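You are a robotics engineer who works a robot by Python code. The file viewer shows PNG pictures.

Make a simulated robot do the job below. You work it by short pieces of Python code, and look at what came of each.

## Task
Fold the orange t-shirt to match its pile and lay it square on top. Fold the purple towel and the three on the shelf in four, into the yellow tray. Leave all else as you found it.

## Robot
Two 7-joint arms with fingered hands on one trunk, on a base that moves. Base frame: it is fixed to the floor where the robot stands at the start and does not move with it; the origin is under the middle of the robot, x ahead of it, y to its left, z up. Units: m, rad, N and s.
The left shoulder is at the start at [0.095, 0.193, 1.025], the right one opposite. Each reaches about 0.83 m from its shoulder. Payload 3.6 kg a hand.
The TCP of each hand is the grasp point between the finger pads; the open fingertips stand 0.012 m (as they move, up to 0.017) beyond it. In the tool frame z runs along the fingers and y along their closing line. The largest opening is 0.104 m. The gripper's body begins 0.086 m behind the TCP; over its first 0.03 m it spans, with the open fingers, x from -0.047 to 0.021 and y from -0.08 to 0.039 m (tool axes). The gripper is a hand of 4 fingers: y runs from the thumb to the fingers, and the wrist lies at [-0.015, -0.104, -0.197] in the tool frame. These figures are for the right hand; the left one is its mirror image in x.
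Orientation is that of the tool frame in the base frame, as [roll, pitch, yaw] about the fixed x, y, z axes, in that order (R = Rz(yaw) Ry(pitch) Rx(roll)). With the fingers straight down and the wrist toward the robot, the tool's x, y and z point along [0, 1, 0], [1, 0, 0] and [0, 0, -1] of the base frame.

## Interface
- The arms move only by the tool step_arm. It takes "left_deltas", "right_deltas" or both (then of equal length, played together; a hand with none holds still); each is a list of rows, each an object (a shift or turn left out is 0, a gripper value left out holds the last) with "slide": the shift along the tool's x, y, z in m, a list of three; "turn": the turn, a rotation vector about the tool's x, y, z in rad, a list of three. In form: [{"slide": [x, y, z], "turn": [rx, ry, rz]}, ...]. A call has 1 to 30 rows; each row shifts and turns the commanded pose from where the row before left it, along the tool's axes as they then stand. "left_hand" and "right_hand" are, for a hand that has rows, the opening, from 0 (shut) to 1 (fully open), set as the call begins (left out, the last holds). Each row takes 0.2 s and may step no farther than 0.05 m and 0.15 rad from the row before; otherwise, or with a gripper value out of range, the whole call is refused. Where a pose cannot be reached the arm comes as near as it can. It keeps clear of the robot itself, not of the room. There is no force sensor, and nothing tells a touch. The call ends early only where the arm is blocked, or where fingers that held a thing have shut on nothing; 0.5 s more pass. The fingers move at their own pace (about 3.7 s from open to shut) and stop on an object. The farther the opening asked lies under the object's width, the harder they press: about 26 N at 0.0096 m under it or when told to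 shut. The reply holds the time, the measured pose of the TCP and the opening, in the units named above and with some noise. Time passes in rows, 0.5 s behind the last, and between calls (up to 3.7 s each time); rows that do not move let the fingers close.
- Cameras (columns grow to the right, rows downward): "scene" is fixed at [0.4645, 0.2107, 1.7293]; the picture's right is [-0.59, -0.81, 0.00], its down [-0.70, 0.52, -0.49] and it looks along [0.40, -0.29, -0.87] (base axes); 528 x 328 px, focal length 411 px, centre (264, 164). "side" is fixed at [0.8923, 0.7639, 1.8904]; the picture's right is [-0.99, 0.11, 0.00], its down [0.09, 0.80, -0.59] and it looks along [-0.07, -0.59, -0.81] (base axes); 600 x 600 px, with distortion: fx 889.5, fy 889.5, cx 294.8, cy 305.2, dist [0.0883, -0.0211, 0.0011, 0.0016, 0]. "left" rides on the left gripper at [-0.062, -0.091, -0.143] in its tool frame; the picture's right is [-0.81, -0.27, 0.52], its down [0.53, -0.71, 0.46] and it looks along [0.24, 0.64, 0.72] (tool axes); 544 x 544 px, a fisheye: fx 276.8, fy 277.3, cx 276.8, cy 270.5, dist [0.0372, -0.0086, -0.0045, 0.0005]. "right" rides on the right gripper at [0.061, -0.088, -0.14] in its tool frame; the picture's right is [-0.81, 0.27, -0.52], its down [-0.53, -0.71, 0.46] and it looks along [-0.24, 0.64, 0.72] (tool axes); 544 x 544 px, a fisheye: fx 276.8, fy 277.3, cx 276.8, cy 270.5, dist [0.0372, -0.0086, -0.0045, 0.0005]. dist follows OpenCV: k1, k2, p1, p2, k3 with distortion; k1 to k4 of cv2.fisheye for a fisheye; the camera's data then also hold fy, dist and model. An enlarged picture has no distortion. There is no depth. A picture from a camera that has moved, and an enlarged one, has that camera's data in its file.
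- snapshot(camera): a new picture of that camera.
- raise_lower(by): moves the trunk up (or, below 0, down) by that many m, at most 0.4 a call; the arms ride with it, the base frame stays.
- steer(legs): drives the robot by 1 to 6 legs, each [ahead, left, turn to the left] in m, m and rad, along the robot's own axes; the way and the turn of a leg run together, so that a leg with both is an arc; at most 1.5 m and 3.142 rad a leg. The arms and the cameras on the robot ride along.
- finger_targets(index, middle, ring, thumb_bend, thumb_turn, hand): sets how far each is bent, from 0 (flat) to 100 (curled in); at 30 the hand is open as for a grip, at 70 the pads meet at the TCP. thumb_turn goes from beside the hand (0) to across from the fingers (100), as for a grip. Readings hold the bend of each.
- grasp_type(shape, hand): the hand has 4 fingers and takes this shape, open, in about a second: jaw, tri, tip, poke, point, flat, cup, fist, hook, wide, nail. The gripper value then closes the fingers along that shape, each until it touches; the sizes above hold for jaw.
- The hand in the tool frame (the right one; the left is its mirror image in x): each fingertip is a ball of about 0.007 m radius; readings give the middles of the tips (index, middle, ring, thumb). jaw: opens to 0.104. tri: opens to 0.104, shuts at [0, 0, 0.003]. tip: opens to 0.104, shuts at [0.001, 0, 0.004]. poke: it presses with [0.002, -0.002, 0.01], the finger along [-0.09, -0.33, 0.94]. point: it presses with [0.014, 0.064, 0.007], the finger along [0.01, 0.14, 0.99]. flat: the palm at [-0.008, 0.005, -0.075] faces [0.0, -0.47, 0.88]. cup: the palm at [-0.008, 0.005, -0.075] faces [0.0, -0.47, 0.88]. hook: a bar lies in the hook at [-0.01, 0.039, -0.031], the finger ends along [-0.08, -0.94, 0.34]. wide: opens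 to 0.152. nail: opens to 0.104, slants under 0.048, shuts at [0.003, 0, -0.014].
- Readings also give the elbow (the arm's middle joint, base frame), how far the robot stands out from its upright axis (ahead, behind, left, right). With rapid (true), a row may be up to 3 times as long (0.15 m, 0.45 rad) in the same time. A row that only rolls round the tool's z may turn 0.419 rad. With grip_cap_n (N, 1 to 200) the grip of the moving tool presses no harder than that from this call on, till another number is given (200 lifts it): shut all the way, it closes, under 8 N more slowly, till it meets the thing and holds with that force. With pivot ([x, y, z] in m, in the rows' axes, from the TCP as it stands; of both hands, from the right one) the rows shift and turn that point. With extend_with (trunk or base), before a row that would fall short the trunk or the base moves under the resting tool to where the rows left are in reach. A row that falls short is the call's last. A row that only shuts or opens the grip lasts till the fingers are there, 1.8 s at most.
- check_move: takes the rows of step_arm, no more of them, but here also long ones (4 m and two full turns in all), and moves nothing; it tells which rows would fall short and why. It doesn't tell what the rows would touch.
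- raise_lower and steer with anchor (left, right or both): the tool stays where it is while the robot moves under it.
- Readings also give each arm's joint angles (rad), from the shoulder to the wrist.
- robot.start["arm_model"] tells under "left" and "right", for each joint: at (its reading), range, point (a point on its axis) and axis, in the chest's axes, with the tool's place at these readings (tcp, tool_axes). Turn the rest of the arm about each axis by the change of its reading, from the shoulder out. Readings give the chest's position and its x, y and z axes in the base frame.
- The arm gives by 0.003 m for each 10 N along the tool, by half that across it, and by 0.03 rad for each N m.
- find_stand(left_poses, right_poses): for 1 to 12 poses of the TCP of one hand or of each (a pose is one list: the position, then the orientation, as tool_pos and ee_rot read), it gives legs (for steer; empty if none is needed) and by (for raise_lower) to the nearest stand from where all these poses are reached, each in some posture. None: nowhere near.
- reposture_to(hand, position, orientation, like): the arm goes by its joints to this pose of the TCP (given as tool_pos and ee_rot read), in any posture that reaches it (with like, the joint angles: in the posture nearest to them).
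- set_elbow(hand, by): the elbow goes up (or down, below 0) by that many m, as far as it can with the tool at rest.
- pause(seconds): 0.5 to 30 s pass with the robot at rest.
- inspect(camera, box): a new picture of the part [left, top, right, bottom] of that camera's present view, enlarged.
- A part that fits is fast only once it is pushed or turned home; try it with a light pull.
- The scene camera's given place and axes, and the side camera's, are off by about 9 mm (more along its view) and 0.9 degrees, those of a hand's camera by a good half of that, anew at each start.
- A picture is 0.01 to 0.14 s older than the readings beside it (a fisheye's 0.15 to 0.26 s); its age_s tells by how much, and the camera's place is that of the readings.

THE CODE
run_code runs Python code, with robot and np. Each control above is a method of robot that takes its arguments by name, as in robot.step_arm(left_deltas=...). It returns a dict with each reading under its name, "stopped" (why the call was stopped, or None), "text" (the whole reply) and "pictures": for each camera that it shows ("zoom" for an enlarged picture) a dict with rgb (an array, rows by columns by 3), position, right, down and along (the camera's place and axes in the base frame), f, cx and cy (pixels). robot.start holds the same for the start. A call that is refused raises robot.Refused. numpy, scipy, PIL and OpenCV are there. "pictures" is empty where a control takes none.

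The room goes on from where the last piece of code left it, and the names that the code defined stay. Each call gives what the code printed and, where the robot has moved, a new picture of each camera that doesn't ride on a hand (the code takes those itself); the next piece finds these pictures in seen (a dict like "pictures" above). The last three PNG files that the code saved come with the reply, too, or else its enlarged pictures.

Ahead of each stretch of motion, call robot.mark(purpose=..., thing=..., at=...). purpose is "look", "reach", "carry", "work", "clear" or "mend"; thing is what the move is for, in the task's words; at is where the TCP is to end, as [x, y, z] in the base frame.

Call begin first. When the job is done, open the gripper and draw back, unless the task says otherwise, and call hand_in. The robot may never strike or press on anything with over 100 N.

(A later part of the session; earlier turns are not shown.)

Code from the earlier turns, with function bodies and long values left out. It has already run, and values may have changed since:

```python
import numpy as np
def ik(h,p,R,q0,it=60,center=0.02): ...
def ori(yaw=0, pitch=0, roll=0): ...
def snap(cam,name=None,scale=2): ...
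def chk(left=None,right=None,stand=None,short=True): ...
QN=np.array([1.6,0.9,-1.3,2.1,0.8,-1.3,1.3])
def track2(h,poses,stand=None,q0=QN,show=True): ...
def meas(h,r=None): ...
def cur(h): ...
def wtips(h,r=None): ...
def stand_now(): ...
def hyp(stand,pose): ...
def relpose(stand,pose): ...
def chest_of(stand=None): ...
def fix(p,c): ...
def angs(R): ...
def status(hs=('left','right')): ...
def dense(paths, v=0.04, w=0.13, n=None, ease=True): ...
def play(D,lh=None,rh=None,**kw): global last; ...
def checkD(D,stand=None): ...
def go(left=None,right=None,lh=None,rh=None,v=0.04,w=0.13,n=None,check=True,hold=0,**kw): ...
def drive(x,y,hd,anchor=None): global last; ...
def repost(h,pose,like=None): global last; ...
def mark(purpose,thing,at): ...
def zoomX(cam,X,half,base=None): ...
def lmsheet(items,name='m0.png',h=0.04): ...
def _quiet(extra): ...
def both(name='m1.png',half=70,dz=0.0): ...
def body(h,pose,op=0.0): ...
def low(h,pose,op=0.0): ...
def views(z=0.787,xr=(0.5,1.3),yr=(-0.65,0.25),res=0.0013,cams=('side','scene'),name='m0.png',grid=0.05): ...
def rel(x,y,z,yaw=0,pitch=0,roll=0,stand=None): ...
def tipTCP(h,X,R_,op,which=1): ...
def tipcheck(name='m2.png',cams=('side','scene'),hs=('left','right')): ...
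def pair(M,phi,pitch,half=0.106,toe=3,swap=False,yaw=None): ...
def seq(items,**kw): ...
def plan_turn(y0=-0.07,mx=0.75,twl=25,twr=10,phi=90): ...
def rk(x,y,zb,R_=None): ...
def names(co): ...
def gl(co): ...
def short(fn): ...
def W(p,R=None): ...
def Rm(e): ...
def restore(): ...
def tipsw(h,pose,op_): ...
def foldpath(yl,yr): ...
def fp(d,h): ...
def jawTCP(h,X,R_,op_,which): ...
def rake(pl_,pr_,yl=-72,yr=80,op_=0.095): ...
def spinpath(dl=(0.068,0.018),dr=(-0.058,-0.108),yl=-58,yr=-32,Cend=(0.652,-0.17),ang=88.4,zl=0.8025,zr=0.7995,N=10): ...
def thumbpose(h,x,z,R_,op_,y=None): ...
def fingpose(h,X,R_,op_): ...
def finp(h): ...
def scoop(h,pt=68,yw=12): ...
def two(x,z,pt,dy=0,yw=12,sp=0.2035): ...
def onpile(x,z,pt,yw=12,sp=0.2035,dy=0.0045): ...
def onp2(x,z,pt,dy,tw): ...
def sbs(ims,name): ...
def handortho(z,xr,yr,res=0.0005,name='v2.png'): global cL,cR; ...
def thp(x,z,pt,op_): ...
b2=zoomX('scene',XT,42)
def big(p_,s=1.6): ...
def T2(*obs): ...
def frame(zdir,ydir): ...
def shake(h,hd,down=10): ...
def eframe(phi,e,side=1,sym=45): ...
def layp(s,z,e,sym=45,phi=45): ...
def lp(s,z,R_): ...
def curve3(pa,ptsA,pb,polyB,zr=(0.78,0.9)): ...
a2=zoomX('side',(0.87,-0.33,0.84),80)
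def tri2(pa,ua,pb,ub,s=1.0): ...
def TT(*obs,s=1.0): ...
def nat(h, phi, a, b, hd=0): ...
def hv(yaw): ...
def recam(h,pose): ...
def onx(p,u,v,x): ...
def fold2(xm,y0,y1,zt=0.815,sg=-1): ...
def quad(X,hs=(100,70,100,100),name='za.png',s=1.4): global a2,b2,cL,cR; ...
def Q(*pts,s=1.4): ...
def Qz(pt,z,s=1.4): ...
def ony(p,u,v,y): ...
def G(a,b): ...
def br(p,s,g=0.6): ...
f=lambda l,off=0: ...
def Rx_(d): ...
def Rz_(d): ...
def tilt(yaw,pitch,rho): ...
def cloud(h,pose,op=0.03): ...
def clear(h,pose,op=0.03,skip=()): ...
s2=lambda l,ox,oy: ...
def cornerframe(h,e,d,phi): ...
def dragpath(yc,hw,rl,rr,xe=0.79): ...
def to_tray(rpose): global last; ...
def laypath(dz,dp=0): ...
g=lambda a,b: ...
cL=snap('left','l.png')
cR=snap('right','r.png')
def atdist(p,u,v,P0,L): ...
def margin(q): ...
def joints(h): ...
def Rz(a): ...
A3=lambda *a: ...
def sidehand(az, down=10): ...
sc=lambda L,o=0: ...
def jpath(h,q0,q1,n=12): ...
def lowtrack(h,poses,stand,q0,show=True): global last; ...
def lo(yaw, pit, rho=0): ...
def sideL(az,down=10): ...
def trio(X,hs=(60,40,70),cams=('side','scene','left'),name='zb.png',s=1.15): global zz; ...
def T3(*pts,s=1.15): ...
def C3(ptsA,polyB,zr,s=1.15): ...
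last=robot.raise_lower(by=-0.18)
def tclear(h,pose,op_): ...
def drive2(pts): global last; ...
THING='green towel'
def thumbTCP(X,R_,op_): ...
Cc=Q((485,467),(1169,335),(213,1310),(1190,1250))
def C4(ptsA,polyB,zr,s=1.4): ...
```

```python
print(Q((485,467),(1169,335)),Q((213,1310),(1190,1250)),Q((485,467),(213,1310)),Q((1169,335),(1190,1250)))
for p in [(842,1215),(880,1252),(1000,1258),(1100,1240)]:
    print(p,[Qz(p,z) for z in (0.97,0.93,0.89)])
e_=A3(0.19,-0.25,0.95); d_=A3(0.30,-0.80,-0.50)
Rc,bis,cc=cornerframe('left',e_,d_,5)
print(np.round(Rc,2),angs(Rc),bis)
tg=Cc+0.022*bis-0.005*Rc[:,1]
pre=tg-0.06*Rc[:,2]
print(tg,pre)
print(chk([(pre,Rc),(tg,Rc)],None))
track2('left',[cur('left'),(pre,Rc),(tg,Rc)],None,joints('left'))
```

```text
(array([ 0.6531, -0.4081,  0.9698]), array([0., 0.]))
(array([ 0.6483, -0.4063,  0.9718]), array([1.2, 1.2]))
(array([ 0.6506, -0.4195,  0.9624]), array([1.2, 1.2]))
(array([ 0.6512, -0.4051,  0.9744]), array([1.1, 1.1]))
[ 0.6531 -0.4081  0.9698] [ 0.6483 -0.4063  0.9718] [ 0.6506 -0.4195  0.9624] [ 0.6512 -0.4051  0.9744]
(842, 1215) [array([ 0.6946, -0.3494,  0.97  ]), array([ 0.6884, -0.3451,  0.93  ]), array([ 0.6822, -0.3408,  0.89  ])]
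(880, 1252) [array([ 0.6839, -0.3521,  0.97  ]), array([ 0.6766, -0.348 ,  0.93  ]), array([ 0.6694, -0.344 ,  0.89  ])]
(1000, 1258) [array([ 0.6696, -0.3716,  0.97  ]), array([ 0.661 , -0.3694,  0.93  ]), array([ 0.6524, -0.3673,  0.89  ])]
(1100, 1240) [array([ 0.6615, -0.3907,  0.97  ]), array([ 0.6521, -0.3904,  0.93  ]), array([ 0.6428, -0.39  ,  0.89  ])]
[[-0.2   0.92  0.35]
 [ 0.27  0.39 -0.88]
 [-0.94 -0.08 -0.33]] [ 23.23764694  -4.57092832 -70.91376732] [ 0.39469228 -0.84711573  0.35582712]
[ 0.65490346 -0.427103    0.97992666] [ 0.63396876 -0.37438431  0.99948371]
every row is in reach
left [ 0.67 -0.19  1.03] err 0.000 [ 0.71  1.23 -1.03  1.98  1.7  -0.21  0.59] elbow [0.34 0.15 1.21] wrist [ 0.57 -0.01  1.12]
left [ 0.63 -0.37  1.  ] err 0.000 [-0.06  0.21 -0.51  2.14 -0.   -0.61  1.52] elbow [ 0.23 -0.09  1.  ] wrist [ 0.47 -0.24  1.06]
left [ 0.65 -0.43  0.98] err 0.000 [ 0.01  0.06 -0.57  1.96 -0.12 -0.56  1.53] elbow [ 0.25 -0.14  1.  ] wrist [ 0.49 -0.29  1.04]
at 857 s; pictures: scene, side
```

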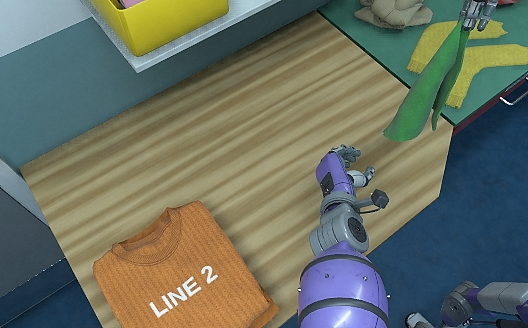

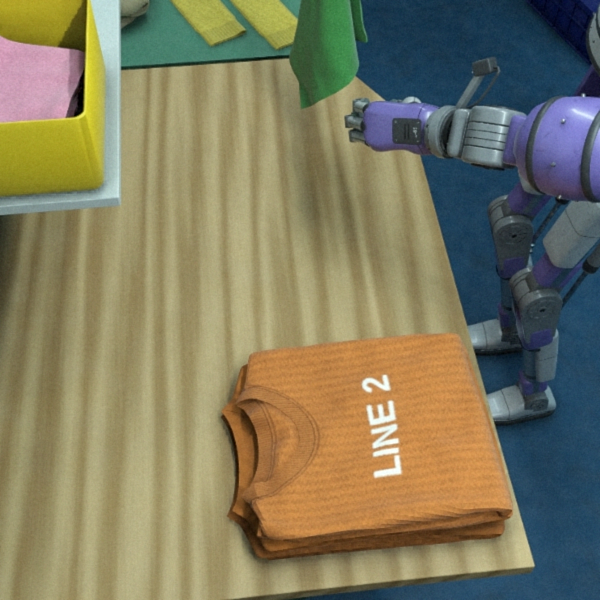

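```python
Rc=sideL(-62,24)
tg=Cc+0.021*bis-0.005*Rc[:,1]
pre=tg-0.055*Rc[:,2]-0.004*Rc[:,1]
mid=(A3(0.625,-0.29,1.018),sideL(-73,27))
print(tg,pre); print(chk([mid,(pre,Rc),(tg,Rc)],None))
mark('reach',THING,tg)
go(left=[mid,(pre,Rc)],lh=0.23,v=0.03)
status()
snap('left');snap('right')
quad(Cc+A3(0.0,0.0,0.012),(38,30,50,45),'za.png')
```

```text
[ 0.6546738  -0.42663679  0.97917237] [ 0.62755341 -0.38415097  1.00154288]
every row is in reach
t 859.2 stopped None stand [ 0.252 -0.334 -0.172] trunk [-0.532, 0.005]
  left [ 0.6269 -0.3831  1.0023] [ 28.    0.  -66.3] err [-0.7  1.1  0.8] open 0.0243 bend [61.0, 61.0, 61.0, 61.0, 100.0] tipz [0.9995 0.9841 0.9697 0.9942] q [ 1.2   0.55 -2.01  2.18  2.64  1.37 -0.05] elb [0.5  0.   1.16]
  right [ 0.7145 -0.4383  1.2103] [-59.9 -28.    0.1] err [-0.5  1.7  0.3] open 0.0 bend [70.0, 71.0, 72.0, 70.0, 100.0] tipz [1.1993 1.197  1.2036 1.2047] q [ 2.16  0.57 -1.83  1.58  1.81 -1.63  2.01] elb [ 0.52 -0.67  1.42]
at 860 s; pictures: scene, side, za.png
```

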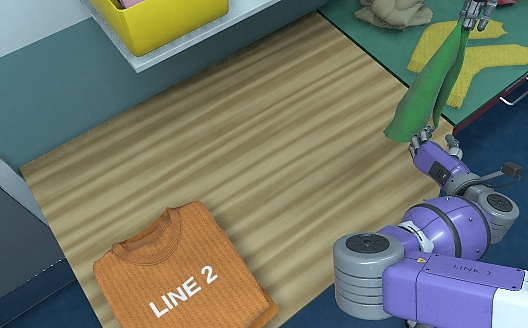

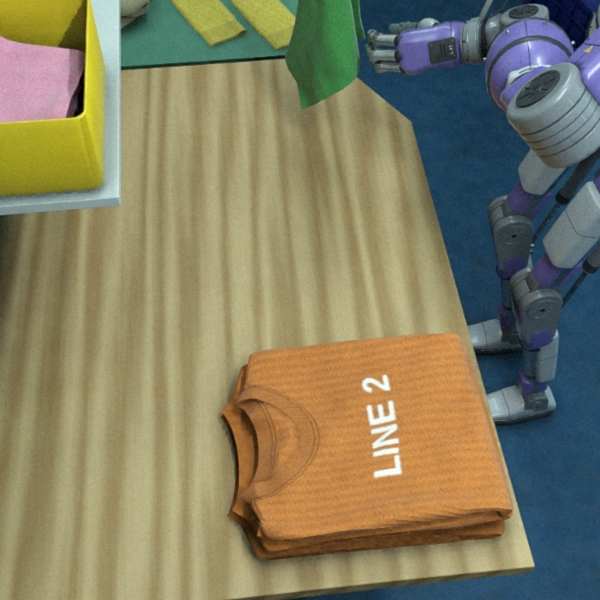

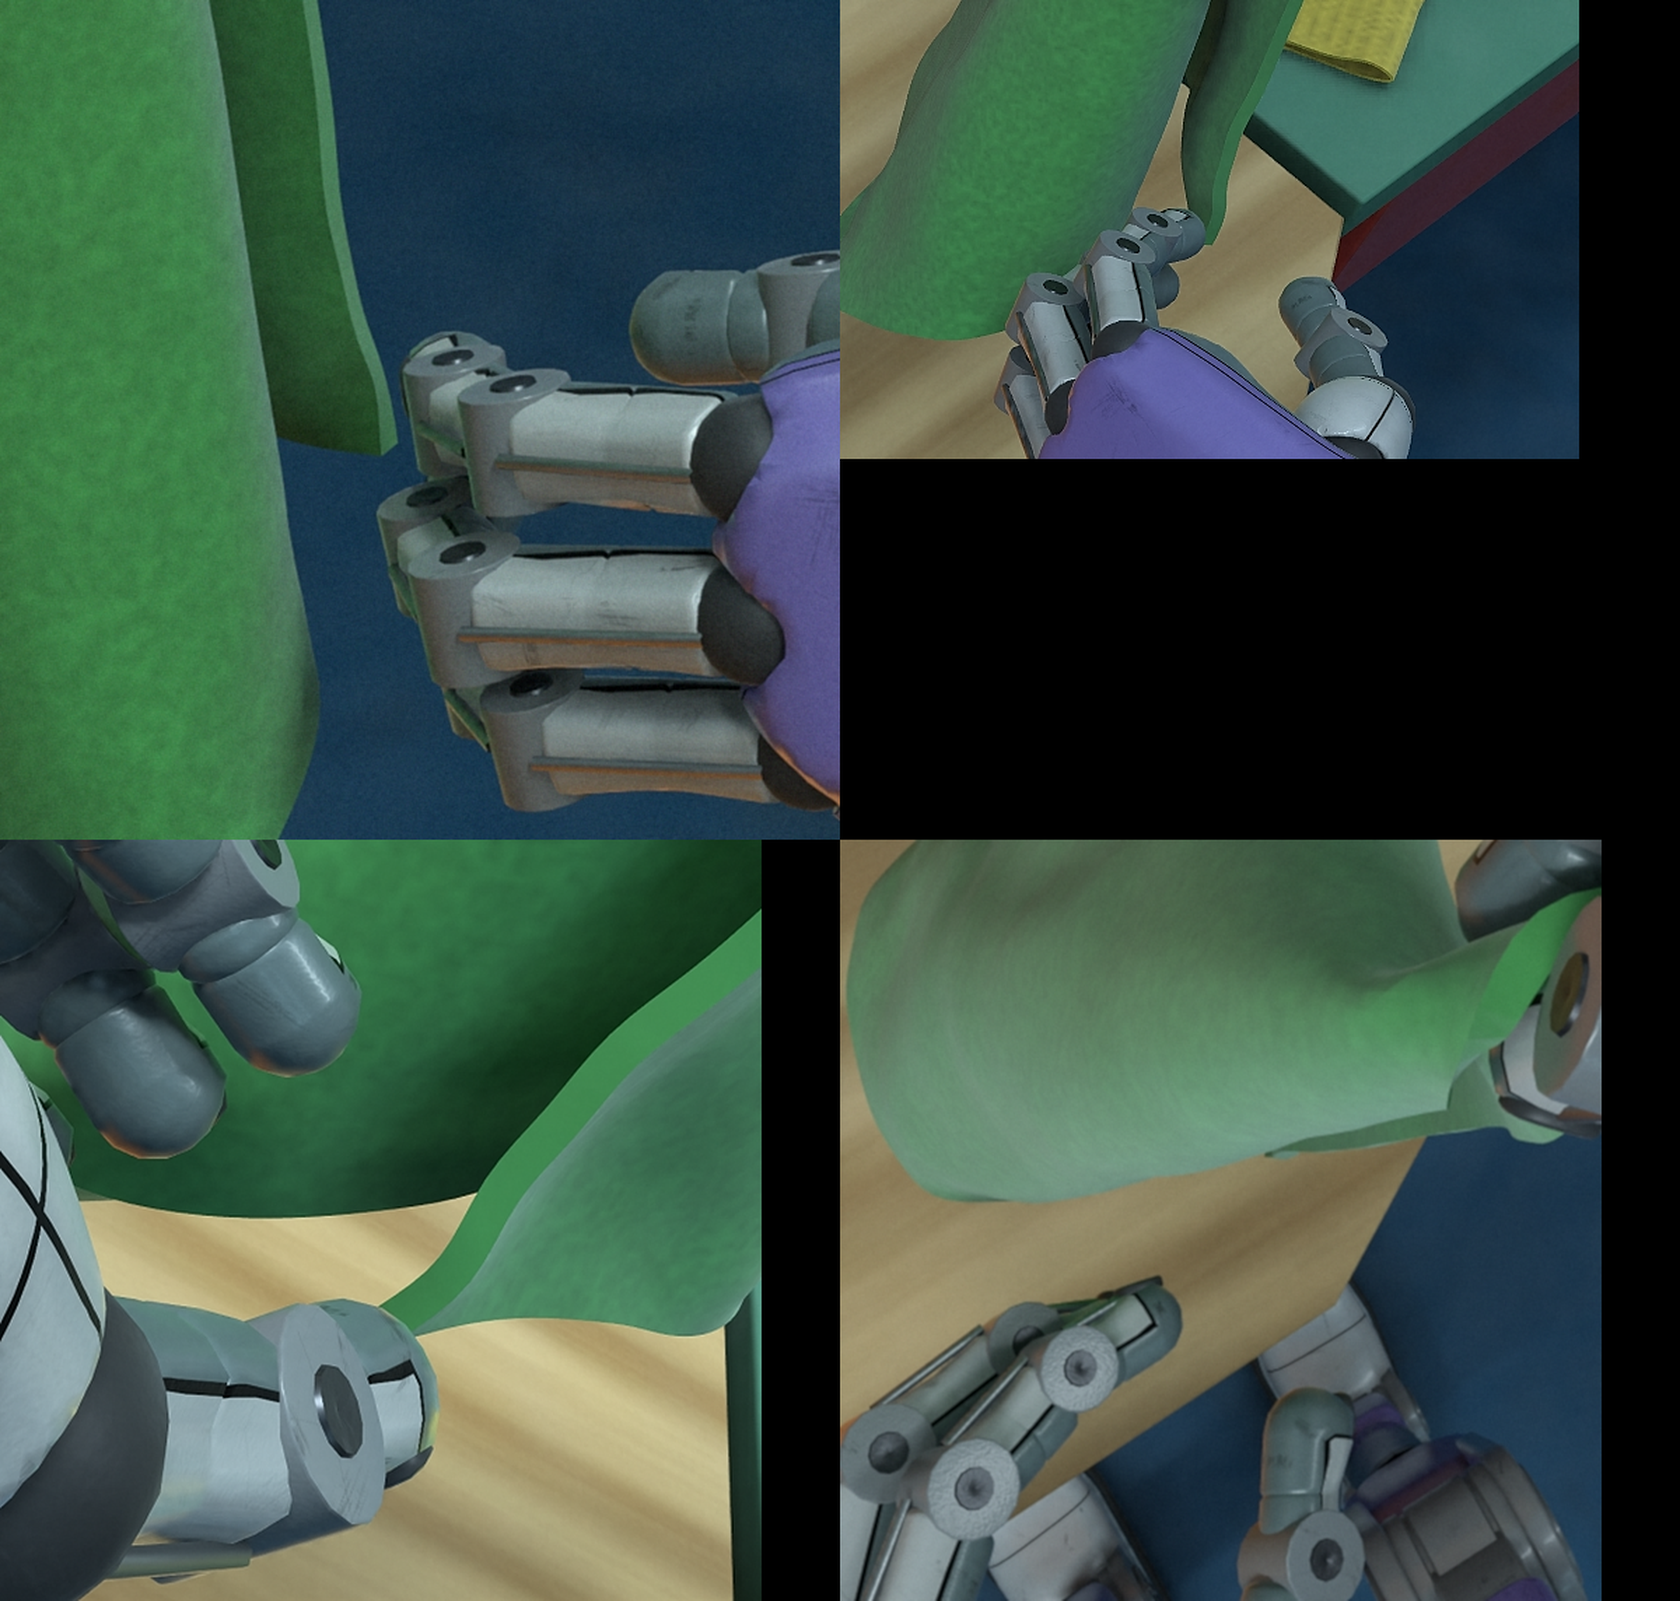

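```python
C2=Q((390,449),(1212,243),(385,1335),(1267,1156))
print(wtips('left'))
Q((693,327),(1308,302),(1310,1430))
print(C4([(385,400),(360,340),(336,220),(328,120)],[(385,1335),(440,1280),(490,1200),(560,1120),(640,1030),(760,935)],(0.93,1.2)))
print(C4([(345,452),(310,447),(280,437)],[(400,1338),(500,1320),(600,1322),(690,1335),(740,1310)],(0.9,1.0)))
print(C4([(1190,200),(1183,150),(1186,110)],[(400,1338),(500,1320),(600,1322),(690,1335),(740,1310)],(0.9,1.0)))
```

```text
(array([ 0.6517, -0.4161,  0.9673]), array([1.2, 1.4, 1.7, 1.9]))
[[ 0.64624258 -0.37922154  1.00648236]
 [ 0.64282586 -0.3736406   0.99111131]
 [ 0.6387105  -0.36269964  0.97665244]
 [ 0.61033077 -0.39496404  1.00122069]]
(array([ 0.6138, -0.3949,  1.0024]), array([1.3, 1.4, 2.4]))
(275.0, 285.7142857142857) [ 0.6535 -0.4187  0.9735] 0.3
(257.14285714285717, 242.85714285714286) [ 0.6579 -0.4185  0.9845] 0.0
(240.00000000000003, 157.14285714285714) [ 0.6626 -0.4192  1.005 ] 0.0
(234.2857142857143, 85.71428571428572) [ 0.6646 -0.4206  1.021 ] 0.5
[array([ 0.65350508, -0.41870874,  0.9735    ]), array([ 0.65793911, -0.41850999,  0.9845    ]), array([ 0.66264242, -0.41918632,  1.005     ]), array([ 0.66458845, -0.42055616,  1.021     ])]
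(246.42857142857144, 322.8571428571429) [ 0.6579 -0.4235  0.961 ] 1.0
(221.42857142857144, 319.2857142857143) [ 0.6624 -0.4277  0.959 ] 1.3
(200.0, 312.14285714285717) [ 0.6662 -0.4317  0.958 ] 1.8
[array([ 0.65791884, -0.4234538 ,  0.961     ]), array([ 0.6623915 , -0.42769086,  0.959     ]), array([ 0.66622837, -0.4317337 ,  0.958     ])]
(250.0, 142.85714285714286) [ 0.6706 -0.4349  0.954 ] 0.8
(245.0, 107.14285714285715) [ 0.6864 -0.4531  0.947 ] 0.8
(247.14285714285722, 78.57142857142857) [ 0.6974 -0.4688  0.943 ] 0.4
[array([ 0.67063667, -0.43486089,  0.954     ]), array([ 0.68642155, -0.45309271,  0.947     ]), array([ 0.69736951, -0.46877637,  0.943     ])]
at 860 s; pictures: none, as the robot has not moved
```

```python
e_=A3(0.28,-0.08,0.95); d_=A3(0.58,-0.66,-0.42)
_,bis,cc=cornerframe('left',e_,d_,5)
Rc=sideL(-53,25)
tg=C2+0.021*bis-0.003*Rc[:,1]-A3(0.002,0,0.001)
via=tg-0.03*Rc[:,2]
print(tg,via)
mark('reach',THING,tg)
go(left=[(via,Rc),(tg,Rc)],v=0.012)
status(('left',))
snap('left');snap('right')
quad(C2+A3(0.005,-0.005,0.012),(38,26,60,45),'za.png')
```

```text
[ 0.66177936 -0.43041516  0.97495873] [ 0.64541647 -0.40870087  0.98763728]
t 861.8 stopped None stand [ 0.252 -0.334 -0.172] trunk [-0.532, 0.005]
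  left [ 0.6614 -0.4297  0.9758] [ 37.2  -0.1 -65.1] err [-0.4  0.7  0.8] open 0.0243 bend [61.0, 61.0, 61.0, 61.0, 100.0] tipz [0.9728 0.9576 0.9434 0.9677] q [ 1.04  0.33 -1.83  1.92  2.7   1.46 -0.13] elb [ 0.5  -0.07  1.11]
at 863 s; pictures: scene, side, za.png
```

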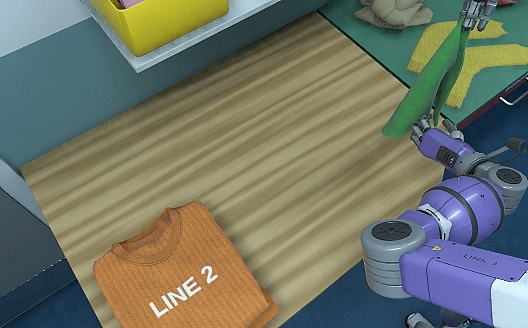

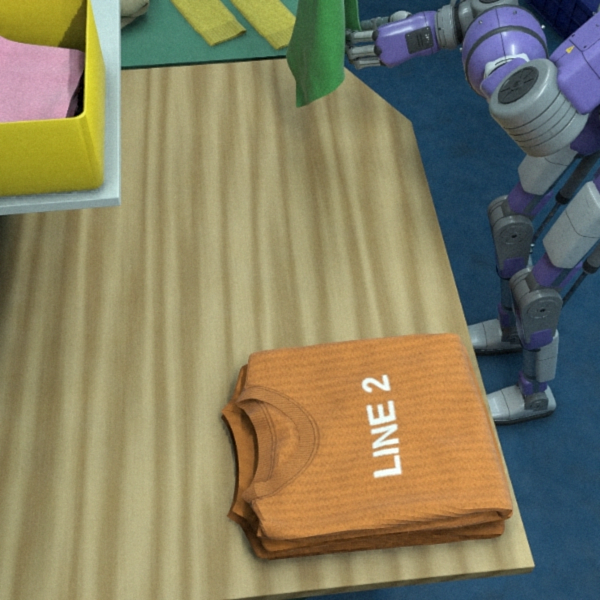

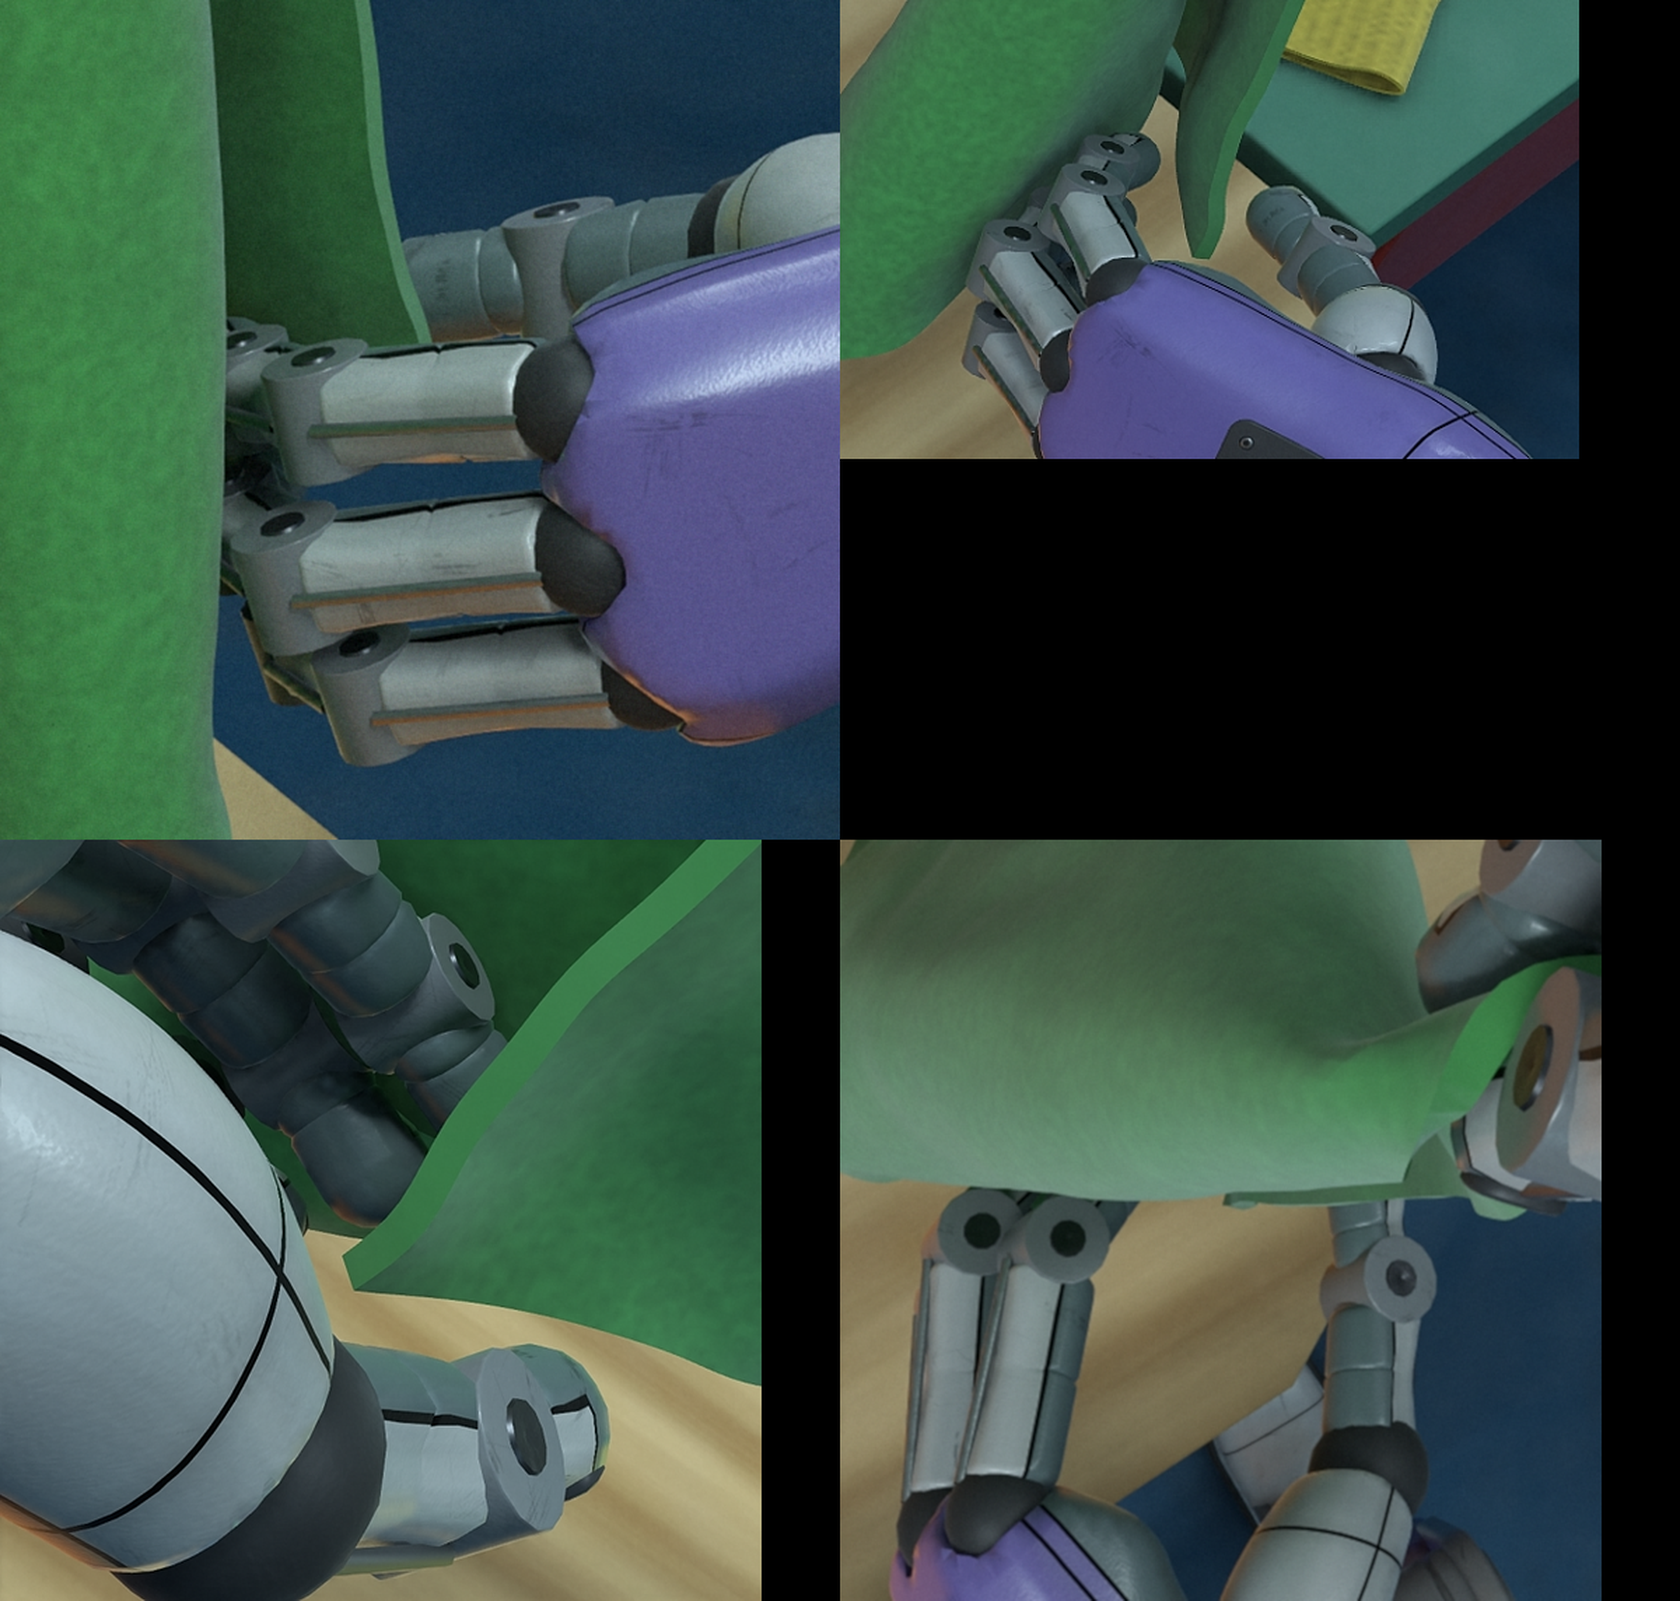

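```python
C3_=Q((1201,257),(349,1272),(1225,1203))
pl,Rl=meas('left')
print(Rl.T@(C3_-pl))
for X in C4([(1190,240),(1182,215),(1176,150),(1184,80)],[(352,1288),(450,1298),(550,1318),(650,1350),(760,1385),(850,1400)],(0.92,1.0)): print(np.round(Rl.T@(X-pl),4))
for X in C4([(428,340),(405,270),(385,190),(375,100)],[(349,1272),(400,1230),(450,1140),(520,1060),(600,965),(740,850)],(0.93,1.1)): print(np.round(Rl.T@(X-pl),4))
th=Q((1280,215),(535,1425)); print(Rl.T@(th-pl), Rl.T@(wtips('left')[3]-pl))
```

```text
(array([ 0.6555, -0.4201,  0.9694]), array([1.8, 1.9, 2.6]))
[ 0.01052668  0.00111075 -0.00747565]
(250.0, 171.42857142857144) [ 0.6634 -0.4303  0.962 ] 0.3
(244.28571428571433, 153.57142857142858) [ 0.6745 -0.4488  0.945 ] 0.1
(240.0, 107.14285714285715) [ 0.6907 -0.4662  0.942 ] 0.1
(245.71428571428578, 57.142857142857146) [ 0.705  -0.4849  0.943 ] 0.5
[0.0118 0.0013 0.0073]
[ 0.0182 -0.0011  0.034 ]
[0.0109 0.0013 0.0567]
[0.0001 0.0014 0.0776]
(305.7142857142857, 242.85714285714286) [ 0.6568 -0.4225  0.9815] 1.2
(289.2857142857143, 192.85714285714286) [ 0.6611 -0.4218  0.9945] 0.8
(275.0, 135.71428571428572) [ 0.6648 -0.4223  1.008 ] 2.0
(267.8571428571429, 71.42857142857143) [ 0.6667 -0.4248  1.0215] 1.9
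[-0.0016  0.0007 -0.0101]
[-0.0142  0.0046 -0.0138]
[-0.0276  0.0071 -0.017 ]
[-0.0411  0.0071 -0.0199]
(array([ 0.6528, -0.4485,  0.9681]), array([1., 1.]))
[ 0.00288858 -0.01820185  0.01212596] [-0.0001 -0.0202  0.0029]
at 863 s; pictures: none, as the robot has not moved
```

```python
p0,R0=cur('left')
tg=p0+R0@A3(-0.002,0.001,0.0025)
go(left=[(tg,R0)],lh=0.0,n=3,hold=4)
status(('left',))
snap('left');snap('right')
quad(tg,(38,26,60,45),'za.png')
```

```text
t 865.2 stopped None stand [ 0.252 -0.334 -0.172] trunk [-0.532, 0.005]
  left [ 0.6639 -0.4316  0.9769] [ 37.1  -0.1 -65.1] err [-0.6  0.7  1.2] open 0.0 bend [70.0, 71.0, 72.0, 70.0, 100.0] tipz [0.9758 0.9607 0.9447 0.9669] q [ 1.04  0.32 -1.83  1.91  2.71  1.46 -0.13] elb [ 0.5  -0.07  1.12]
at 866 s; pictures: scene, side, za.png
```

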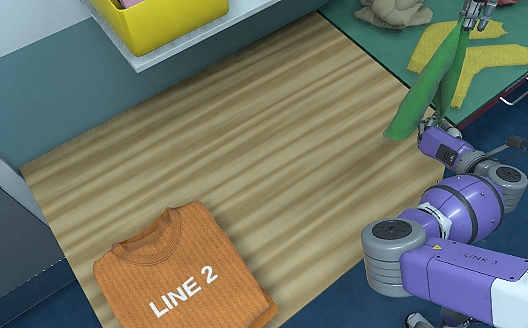

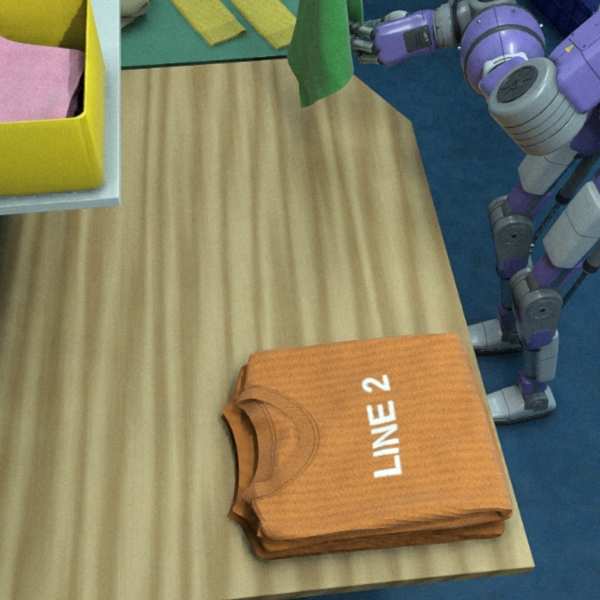

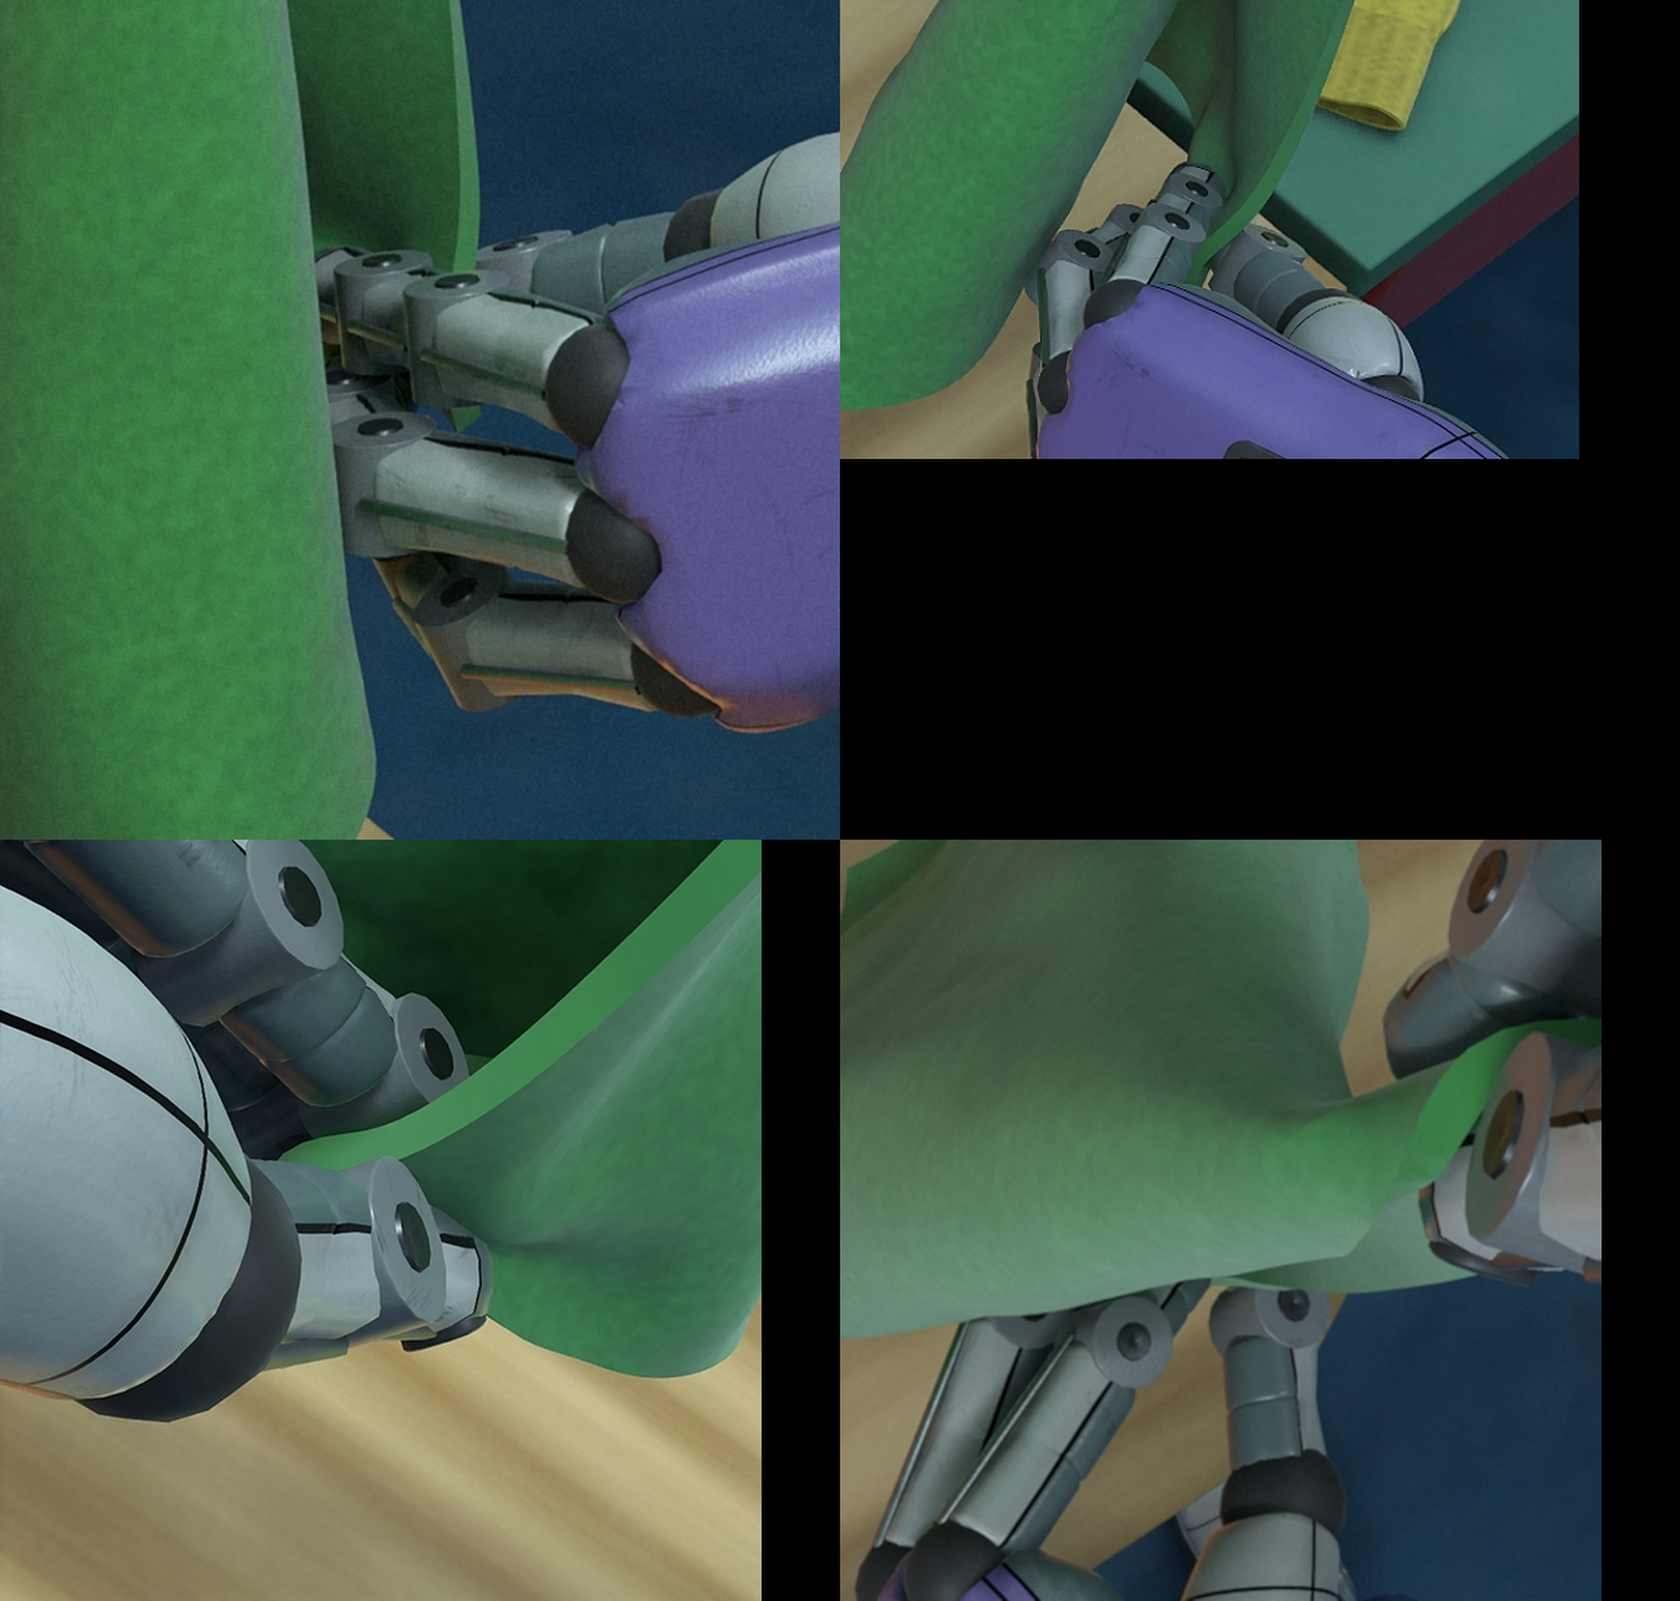

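```python
def flip(phi,a,b):
    a_,p_,b_=np.radians([a,phi,b])
    d=A3(np.sin(a_),0,-np.cos(a_)); e=A3(0,1,0)
    z=np.cos(p_)*e+np.sin(p_)*d; y=np.cross(e,d)
    z2=np.cos(b_)*z+np.sin(b_)*y; y2=np.cos(b_)*y-np.sin(b_)*z
    return np.column_stack([np.cross(y2,z2),y2,z2])
import inspect as _i
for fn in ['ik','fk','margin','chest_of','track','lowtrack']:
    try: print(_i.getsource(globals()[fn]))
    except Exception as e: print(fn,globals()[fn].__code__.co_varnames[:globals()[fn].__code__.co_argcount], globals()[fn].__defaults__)
print([j['range'] for j in robot.start['arm_model']['right']['joints']] if 'joints' in robot.start['arm_model']['right'] else robot.start['arm_model']['right'])
pr,Rr_=meas('right')
trio(pr,(60,22,40),('side','scene','left'),'zb.png')
```

```text
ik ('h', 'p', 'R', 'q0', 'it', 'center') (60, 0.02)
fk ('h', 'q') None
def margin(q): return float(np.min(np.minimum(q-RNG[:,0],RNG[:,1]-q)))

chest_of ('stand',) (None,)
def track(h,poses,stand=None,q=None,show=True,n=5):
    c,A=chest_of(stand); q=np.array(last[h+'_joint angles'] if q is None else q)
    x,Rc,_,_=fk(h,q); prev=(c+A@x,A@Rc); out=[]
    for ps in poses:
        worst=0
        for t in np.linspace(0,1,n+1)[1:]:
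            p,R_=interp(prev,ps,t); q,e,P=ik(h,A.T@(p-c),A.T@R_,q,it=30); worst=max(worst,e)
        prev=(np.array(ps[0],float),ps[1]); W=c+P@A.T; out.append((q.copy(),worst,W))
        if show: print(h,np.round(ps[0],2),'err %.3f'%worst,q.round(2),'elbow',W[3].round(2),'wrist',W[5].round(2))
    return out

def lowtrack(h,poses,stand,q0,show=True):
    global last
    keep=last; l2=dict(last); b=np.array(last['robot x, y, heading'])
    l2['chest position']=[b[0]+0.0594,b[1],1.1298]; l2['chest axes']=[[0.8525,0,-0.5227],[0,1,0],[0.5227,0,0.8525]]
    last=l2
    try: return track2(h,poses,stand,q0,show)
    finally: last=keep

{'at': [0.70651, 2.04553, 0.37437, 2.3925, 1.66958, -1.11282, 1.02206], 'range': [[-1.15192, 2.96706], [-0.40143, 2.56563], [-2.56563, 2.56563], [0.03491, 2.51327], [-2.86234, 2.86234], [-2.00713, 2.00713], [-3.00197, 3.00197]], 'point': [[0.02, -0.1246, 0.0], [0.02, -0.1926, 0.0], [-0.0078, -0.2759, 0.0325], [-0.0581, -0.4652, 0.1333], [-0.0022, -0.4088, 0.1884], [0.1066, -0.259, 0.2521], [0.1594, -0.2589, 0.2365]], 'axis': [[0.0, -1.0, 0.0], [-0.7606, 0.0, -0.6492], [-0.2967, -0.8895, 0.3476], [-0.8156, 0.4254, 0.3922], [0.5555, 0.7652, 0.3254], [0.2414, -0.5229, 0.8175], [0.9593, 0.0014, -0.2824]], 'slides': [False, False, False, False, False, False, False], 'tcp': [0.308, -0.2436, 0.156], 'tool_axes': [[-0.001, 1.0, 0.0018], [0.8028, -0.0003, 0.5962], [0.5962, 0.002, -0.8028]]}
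at 866 s; pictures: zb.png
```

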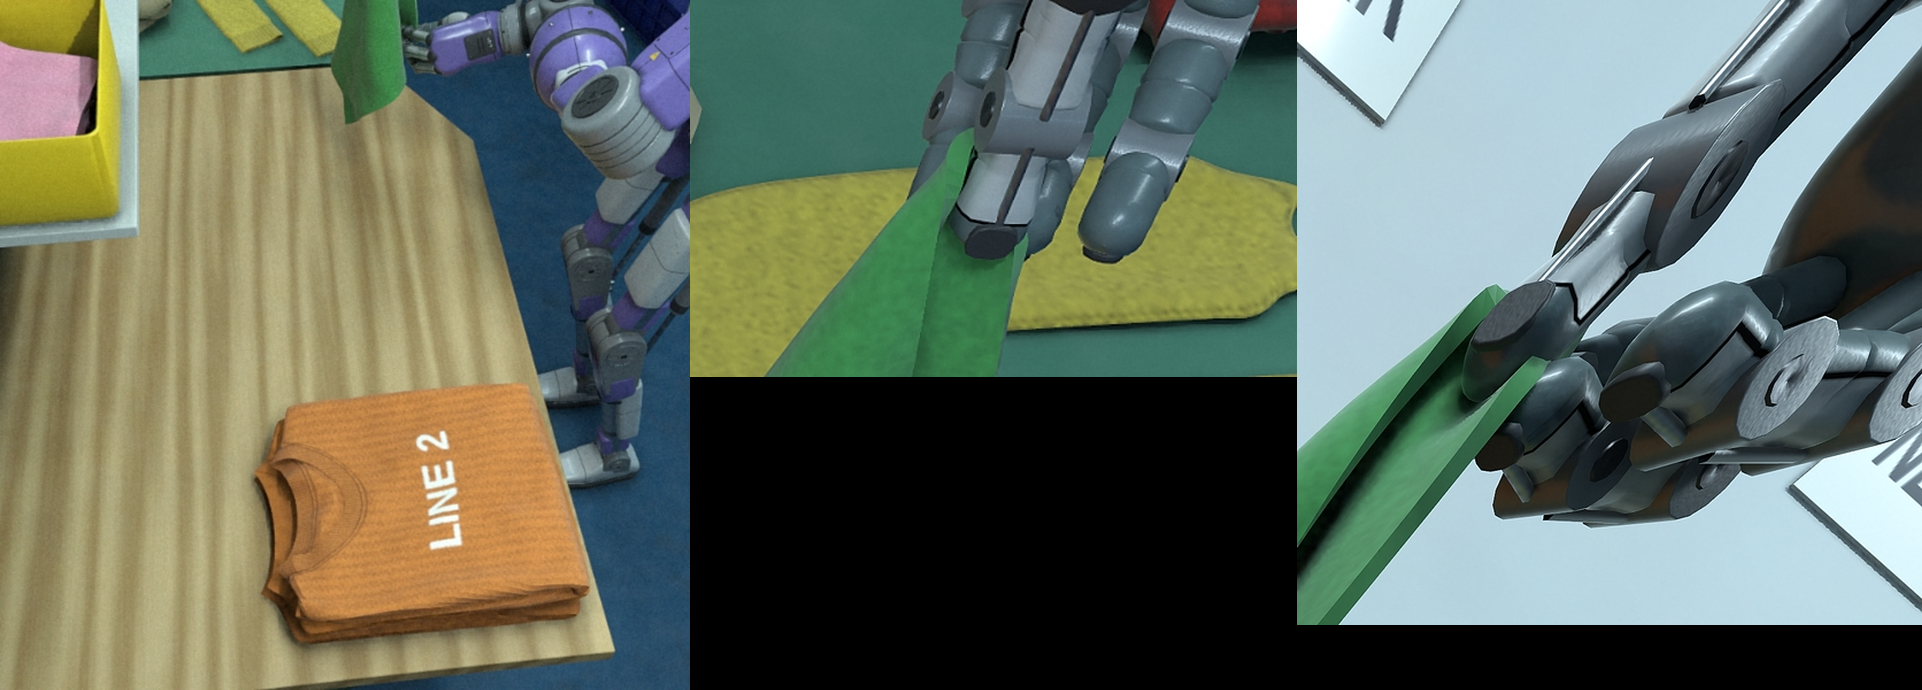

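```python
def reach_table(pos,stand,low,phis=(0,20),As=(0,20,40,60,80,100),Bs=(-20,0,20,40,60)):
    global last
    keep=last
    if low:
        l2=dict(last); b=np.array(last['robot x, y, heading'])
        l2['chest position']=[b[0]+0.0594,b[1],1.1298]; l2['chest axes']=[[0.8525,0,-0.5227],[0,1,0],[0.5227,0,0.8525]]; last=l2
    try: c,A=chest_of(stand)
    finally: last=keep
    q0=joints('right')
    for ph in phis:
        print('phi',ph,'b=',Bs)
        for a in As:
            row=[]
            for b in Bs:
                R_=flip(ph,a,b); best=None
                for seed in (q0,np.array([2.2,1.2,-1.5,1.5,2.6,-1.0,2.0]),np.array([1.5,1.5,-0.8,1.6,2.5,-0.5,1.5]),np.array([2.2,1.2,-1.5,1.5,1.5,-0.8,2.8])):
                    q,e,P=ik('right',A.T@(np.array(pos)-c),A.T@R_,np.array(seed),it=80)
                    sc=(e>0.002,-margin(q) if e<=0.002 else e)
                    if best is None or sc<best[0]: best=(sc,q,e)
                row.append('%5.2f'%margin(best[1]) if best[2]<=0.002 else '  -- ')
            print('  a',a,row)
reach_table((0.69,-0.451,1.17),None,False)
```

```text
phi 0 b= (-20, 0, 20, 40, 60)
  a 0 ['  -- ', '  -- ', '  -- ', '  -- ', '  -- ']
  a 20 [' 0.11', ' 0.15', '  -- ', '  -- ', '  -- ']
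  a 40 [' 0.19', ' 0.29', ' 0.09', '  -- ', '  -- ']
  a 60 [' 0.27', ' 0.48', ' 0.40', ' 0.20', ' 0.03']
  a 80 [' 0.32', ' 0.66', ' 0.66', ' 0.48', ' 0.30']
  a 100 [' 0.32', ' 0.70', ' 0.59', ' 0.45', ' 0.25']
phi 20 b= (-20, 0, 20, 40, 60)
  a 0 ['  -- ', '  -- ', '  -- ', '  -- ', '  -- ']
  a 20 [' 0.10', ' 0.09', '  -- ', '  -- ', '  -- ']
  a 40 [' 0.28', ' 0.25', ' 0.28', ' 0.03', '  -- ']
  a 60 [' 0.45', ' 0.40', ' 0.30', ' 0.30', ' 0.03']
  a 80 [' 0.48', ' 0.54', ' 0.28', ' 0.17', ' 0.15']
  a 100 [' 0.21', ' 0.41', ' 0.20', ' 0.03', ' 0.03']
at 866 s; pictures: none, as the robot has not moved
```

```python
yc=-0.25; hw=0.117
XZ=[(0.524,0.99),(0.60,0.95),(0.70,0.90),(0.787,0.885),(0.747,0.885),(0.687,0.887),(0.635,0.868),(0.60,0.838),(0.60,0.807)]
LO=[ori(0,3,5),ori(0,-5,5),ori(0,-10,5),ori(0,-10,5)]+[nat('left',5,a,b) for a,b in [(10,10),(30,23),(55,40),(75,50),(88,56)]]
RAB=[(35,0),(35,0),(40,0),(45,5),(52,12),(62,22),(75,35),(85,45),(90,50)]
Lp=[(A3(x,yc+hw,z),o) for (x,z),o in zip(XZ,LO)]
Rp=[(A3(x,yc-hw,z),flip(8,a,b)) for (x,z),(a,b) in zip(XZ,RAB)]
qR0=np.array([2.2,1.2,-1.5,1.5,2.2,-0.8,2.4])
res=[]
for hd in (0,15,30):
  for sx in (0.12,0.18,0.24,0.30):
    for sy in (-0.38,-0.28,-0.18):
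        st=(sx,sy,hd)
        oR=lowtrack('right',Rp,st,qR0,show=False); oL=lowtrack('left',Lp,st,QN,show=False)
        eR=max(o[1] for o in oR[1:]); eL=max(o[1] for o in oL[1:])
        mR=min(margin(o[0]) for o in oR); mL=min(margin(o[0]) for o in oL)
        print(st,'R err %.3f m %.2f'%(eR,mR),'L err %.3f m %.2f'%(eL,mL),'elbowR min %.2f'%min(o[0][3] for o in oR),'elbowL max %.2f'%max(o[0][3] for o in oL))
```

```text
(0.12, -0.38, 0) R err 0.063 m 0.03 L err 0.004 m 0.03 elbowR min 0.06 elbowL max 2.48
(0.12, -0.28, 0) R err 0.071 m 0.03 L err 0.005 m 0.03 elbowR min 0.06 elbowL max 2.48
(0.12, -0.18, 0) R err 0.233 m 0.03 L err 0.000 m 0.09 elbowR min 0.06 elbowL max 2.42
(0.18, -0.38, 0) R err 0.025 m 0.03 L err 0.067 m 0.03 elbowR min 0.41 elbowL max 2.48
(0.18, -0.28, 0) R err 0.001 m 0.03 L err 0.068 m 0.03 elbowR min 0.19 elbowL max 2.48
(0.18, -0.18, 0) R err 0.031 m 0.10 L err 0.016 m 0.03 elbowR min 0.46 elbowL max 2.48
(0.24, -0.38, 0) R err 0.058 m 0.03 L err 0.126 m 0.03 elbowR min 1.11 elbowL max 2.48
(0.24, -0.28, 0) R err 0.000 m 0.03 L err 0.127 m 0.03 elbowR min 1.07 elbowL max 2.48
(0.24, -0.18, 0) R err 0.000 m 0.14 L err 0.061 m 0.03 elbowR min 0.87 elbowL max 2.48
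(0.3, -0.38, 0) R err 0.064 m 0.03 L err 0.176 m 0.03 elbowR min 1.48 elbowL max 2.48
(0.3, -0.28, 0) R err 0.212 m 0.03 L err 0.179 m 0.03 elbowR min 1.45 elbowL max 2.48
(0.3, -0.18, 0) R err 0.028 m 0.03 L err 0.093 m 0.03 elbowR min 1.30 elbowL max 2.48
(0.12, -0.38, 15) R err 0.011 m 0.03 L err 0.000 m 0.13 elbowR min 0.08 elbowL max 2.39
(0.12, -0.28, 15) R err 0.022 m 0.03 L err 0.000 m 0.14 elbowR min 0.06 elbowL max 2.37
(0.12, -0.18, 15) R err 0.057 m 0.03 L err 0.000 m 0.07 elbowR min 0.36 elbowL max 2.23
(0.18, -0.38, 15) R err 0.072 m 0.03 L err 0.015 m 0.03 elbowR min 1.02 elbowL max 2.48
(0.18, -0.28, 15) R err 0.000 m 0.03 L err 0.010 m 0.03 elbowR min 0.93 elbowL max 2.48
(0.18, -0.18, 15) R err 0.000 m 0.03 L err 0.000 m 0.10 elbowR min 0.62 elbowL max 2.41
(0.24, -0.38, 15) R err 0.113 m 0.03 L err 0.078 m 0.03 elbowR min 1.41 elbowL max 2.48
(0.24, -0.28, 15) R err 0.016 m 0.03 L err 0.071 m 0.03 elbowR min 1.35 elbowL max 2.48
(0.24, -0.18, 15) R err 0.008 m 0.03 L err 0.013 m 0.03 elbowR min 1.15 elbowL max 2.48
(0.3, -0.38, 15) R err 0.155 m 0.03 L err 0.138 m 0.03 elbowR min 1.72 elbowL max 2.48
(0.3, -0.28, 15) R err 0.078 m 0.03 L err 0.128 m 0.03 elbowR min 1.66 elbowL max 2.48
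(0.3, -0.18, 15) R err 0.067 m 0.03 L err 0.054 m 0.03 elbowR min 1.48 elbowL max 2.48
(0.12, -0.38, 30) R err 0.056 m 0.03 L err 0.062 m 0.14 elbowR min 0.80 elbowL max 2.18
(0.12, -0.28, 30) R err 0.000 m 0.05 L err 0.047 m 0.03 elbowR min 0.59 elbowL max 2.17
(0.12, -0.18, 30) R err 0.024 m 0.03 L err 0.116 m 0.03 elbowR min 0.28 elbowL max 2.04
(0.18, -0.38, 30) R err 0.096 m 0.03 L err 0.000 m 0.11 elbowR min 1.28 elbowL max 2.41
(0.18, -0.28, 30) R err 0.016 m 0.03 L err 0.000 m 0.12 elbowR min 1.16 elbowL max 2.39
(0.18, -0.18, 30) R err 0.000 m 0.06 L err 0.053 m 0.03 elbowR min 0.87 elbowL max 2.25
(0.24, -0.38, 30) R err 0.114 m 0.03 L err 0.021 m 0.03 elbowR min 1.61 elbowL max 2.48
(0.24, -0.28, 30) R err 0.161 m 0.03 L err 0.016 m 0.03 elbowR min 1.50 elbowL max 2.48
(0.24, -0.18, 30) R err 0.029 m 0.03 L err 0.000 m 0.08 elbowR min 1.27 elbowL max 2.43
(0.3, -0.38, 30) R err 0.145 m 0.03 L err 0.084 m 0.03 elbowR min 1.88 elbowL max 2.48
(0.3, -0.28, 30) R err 0.121 m 0.03 L err 0.078 m 0.03 elbowR min 1.78 elbowL max 2.48
(0.3, -0.18, 30) R err 0.079 m 0.03 L err 0.018 m 0.03 elbowR min 1.56 elbowL max 2.48
at 866 s; pictures: none, as the robot has not moved
```

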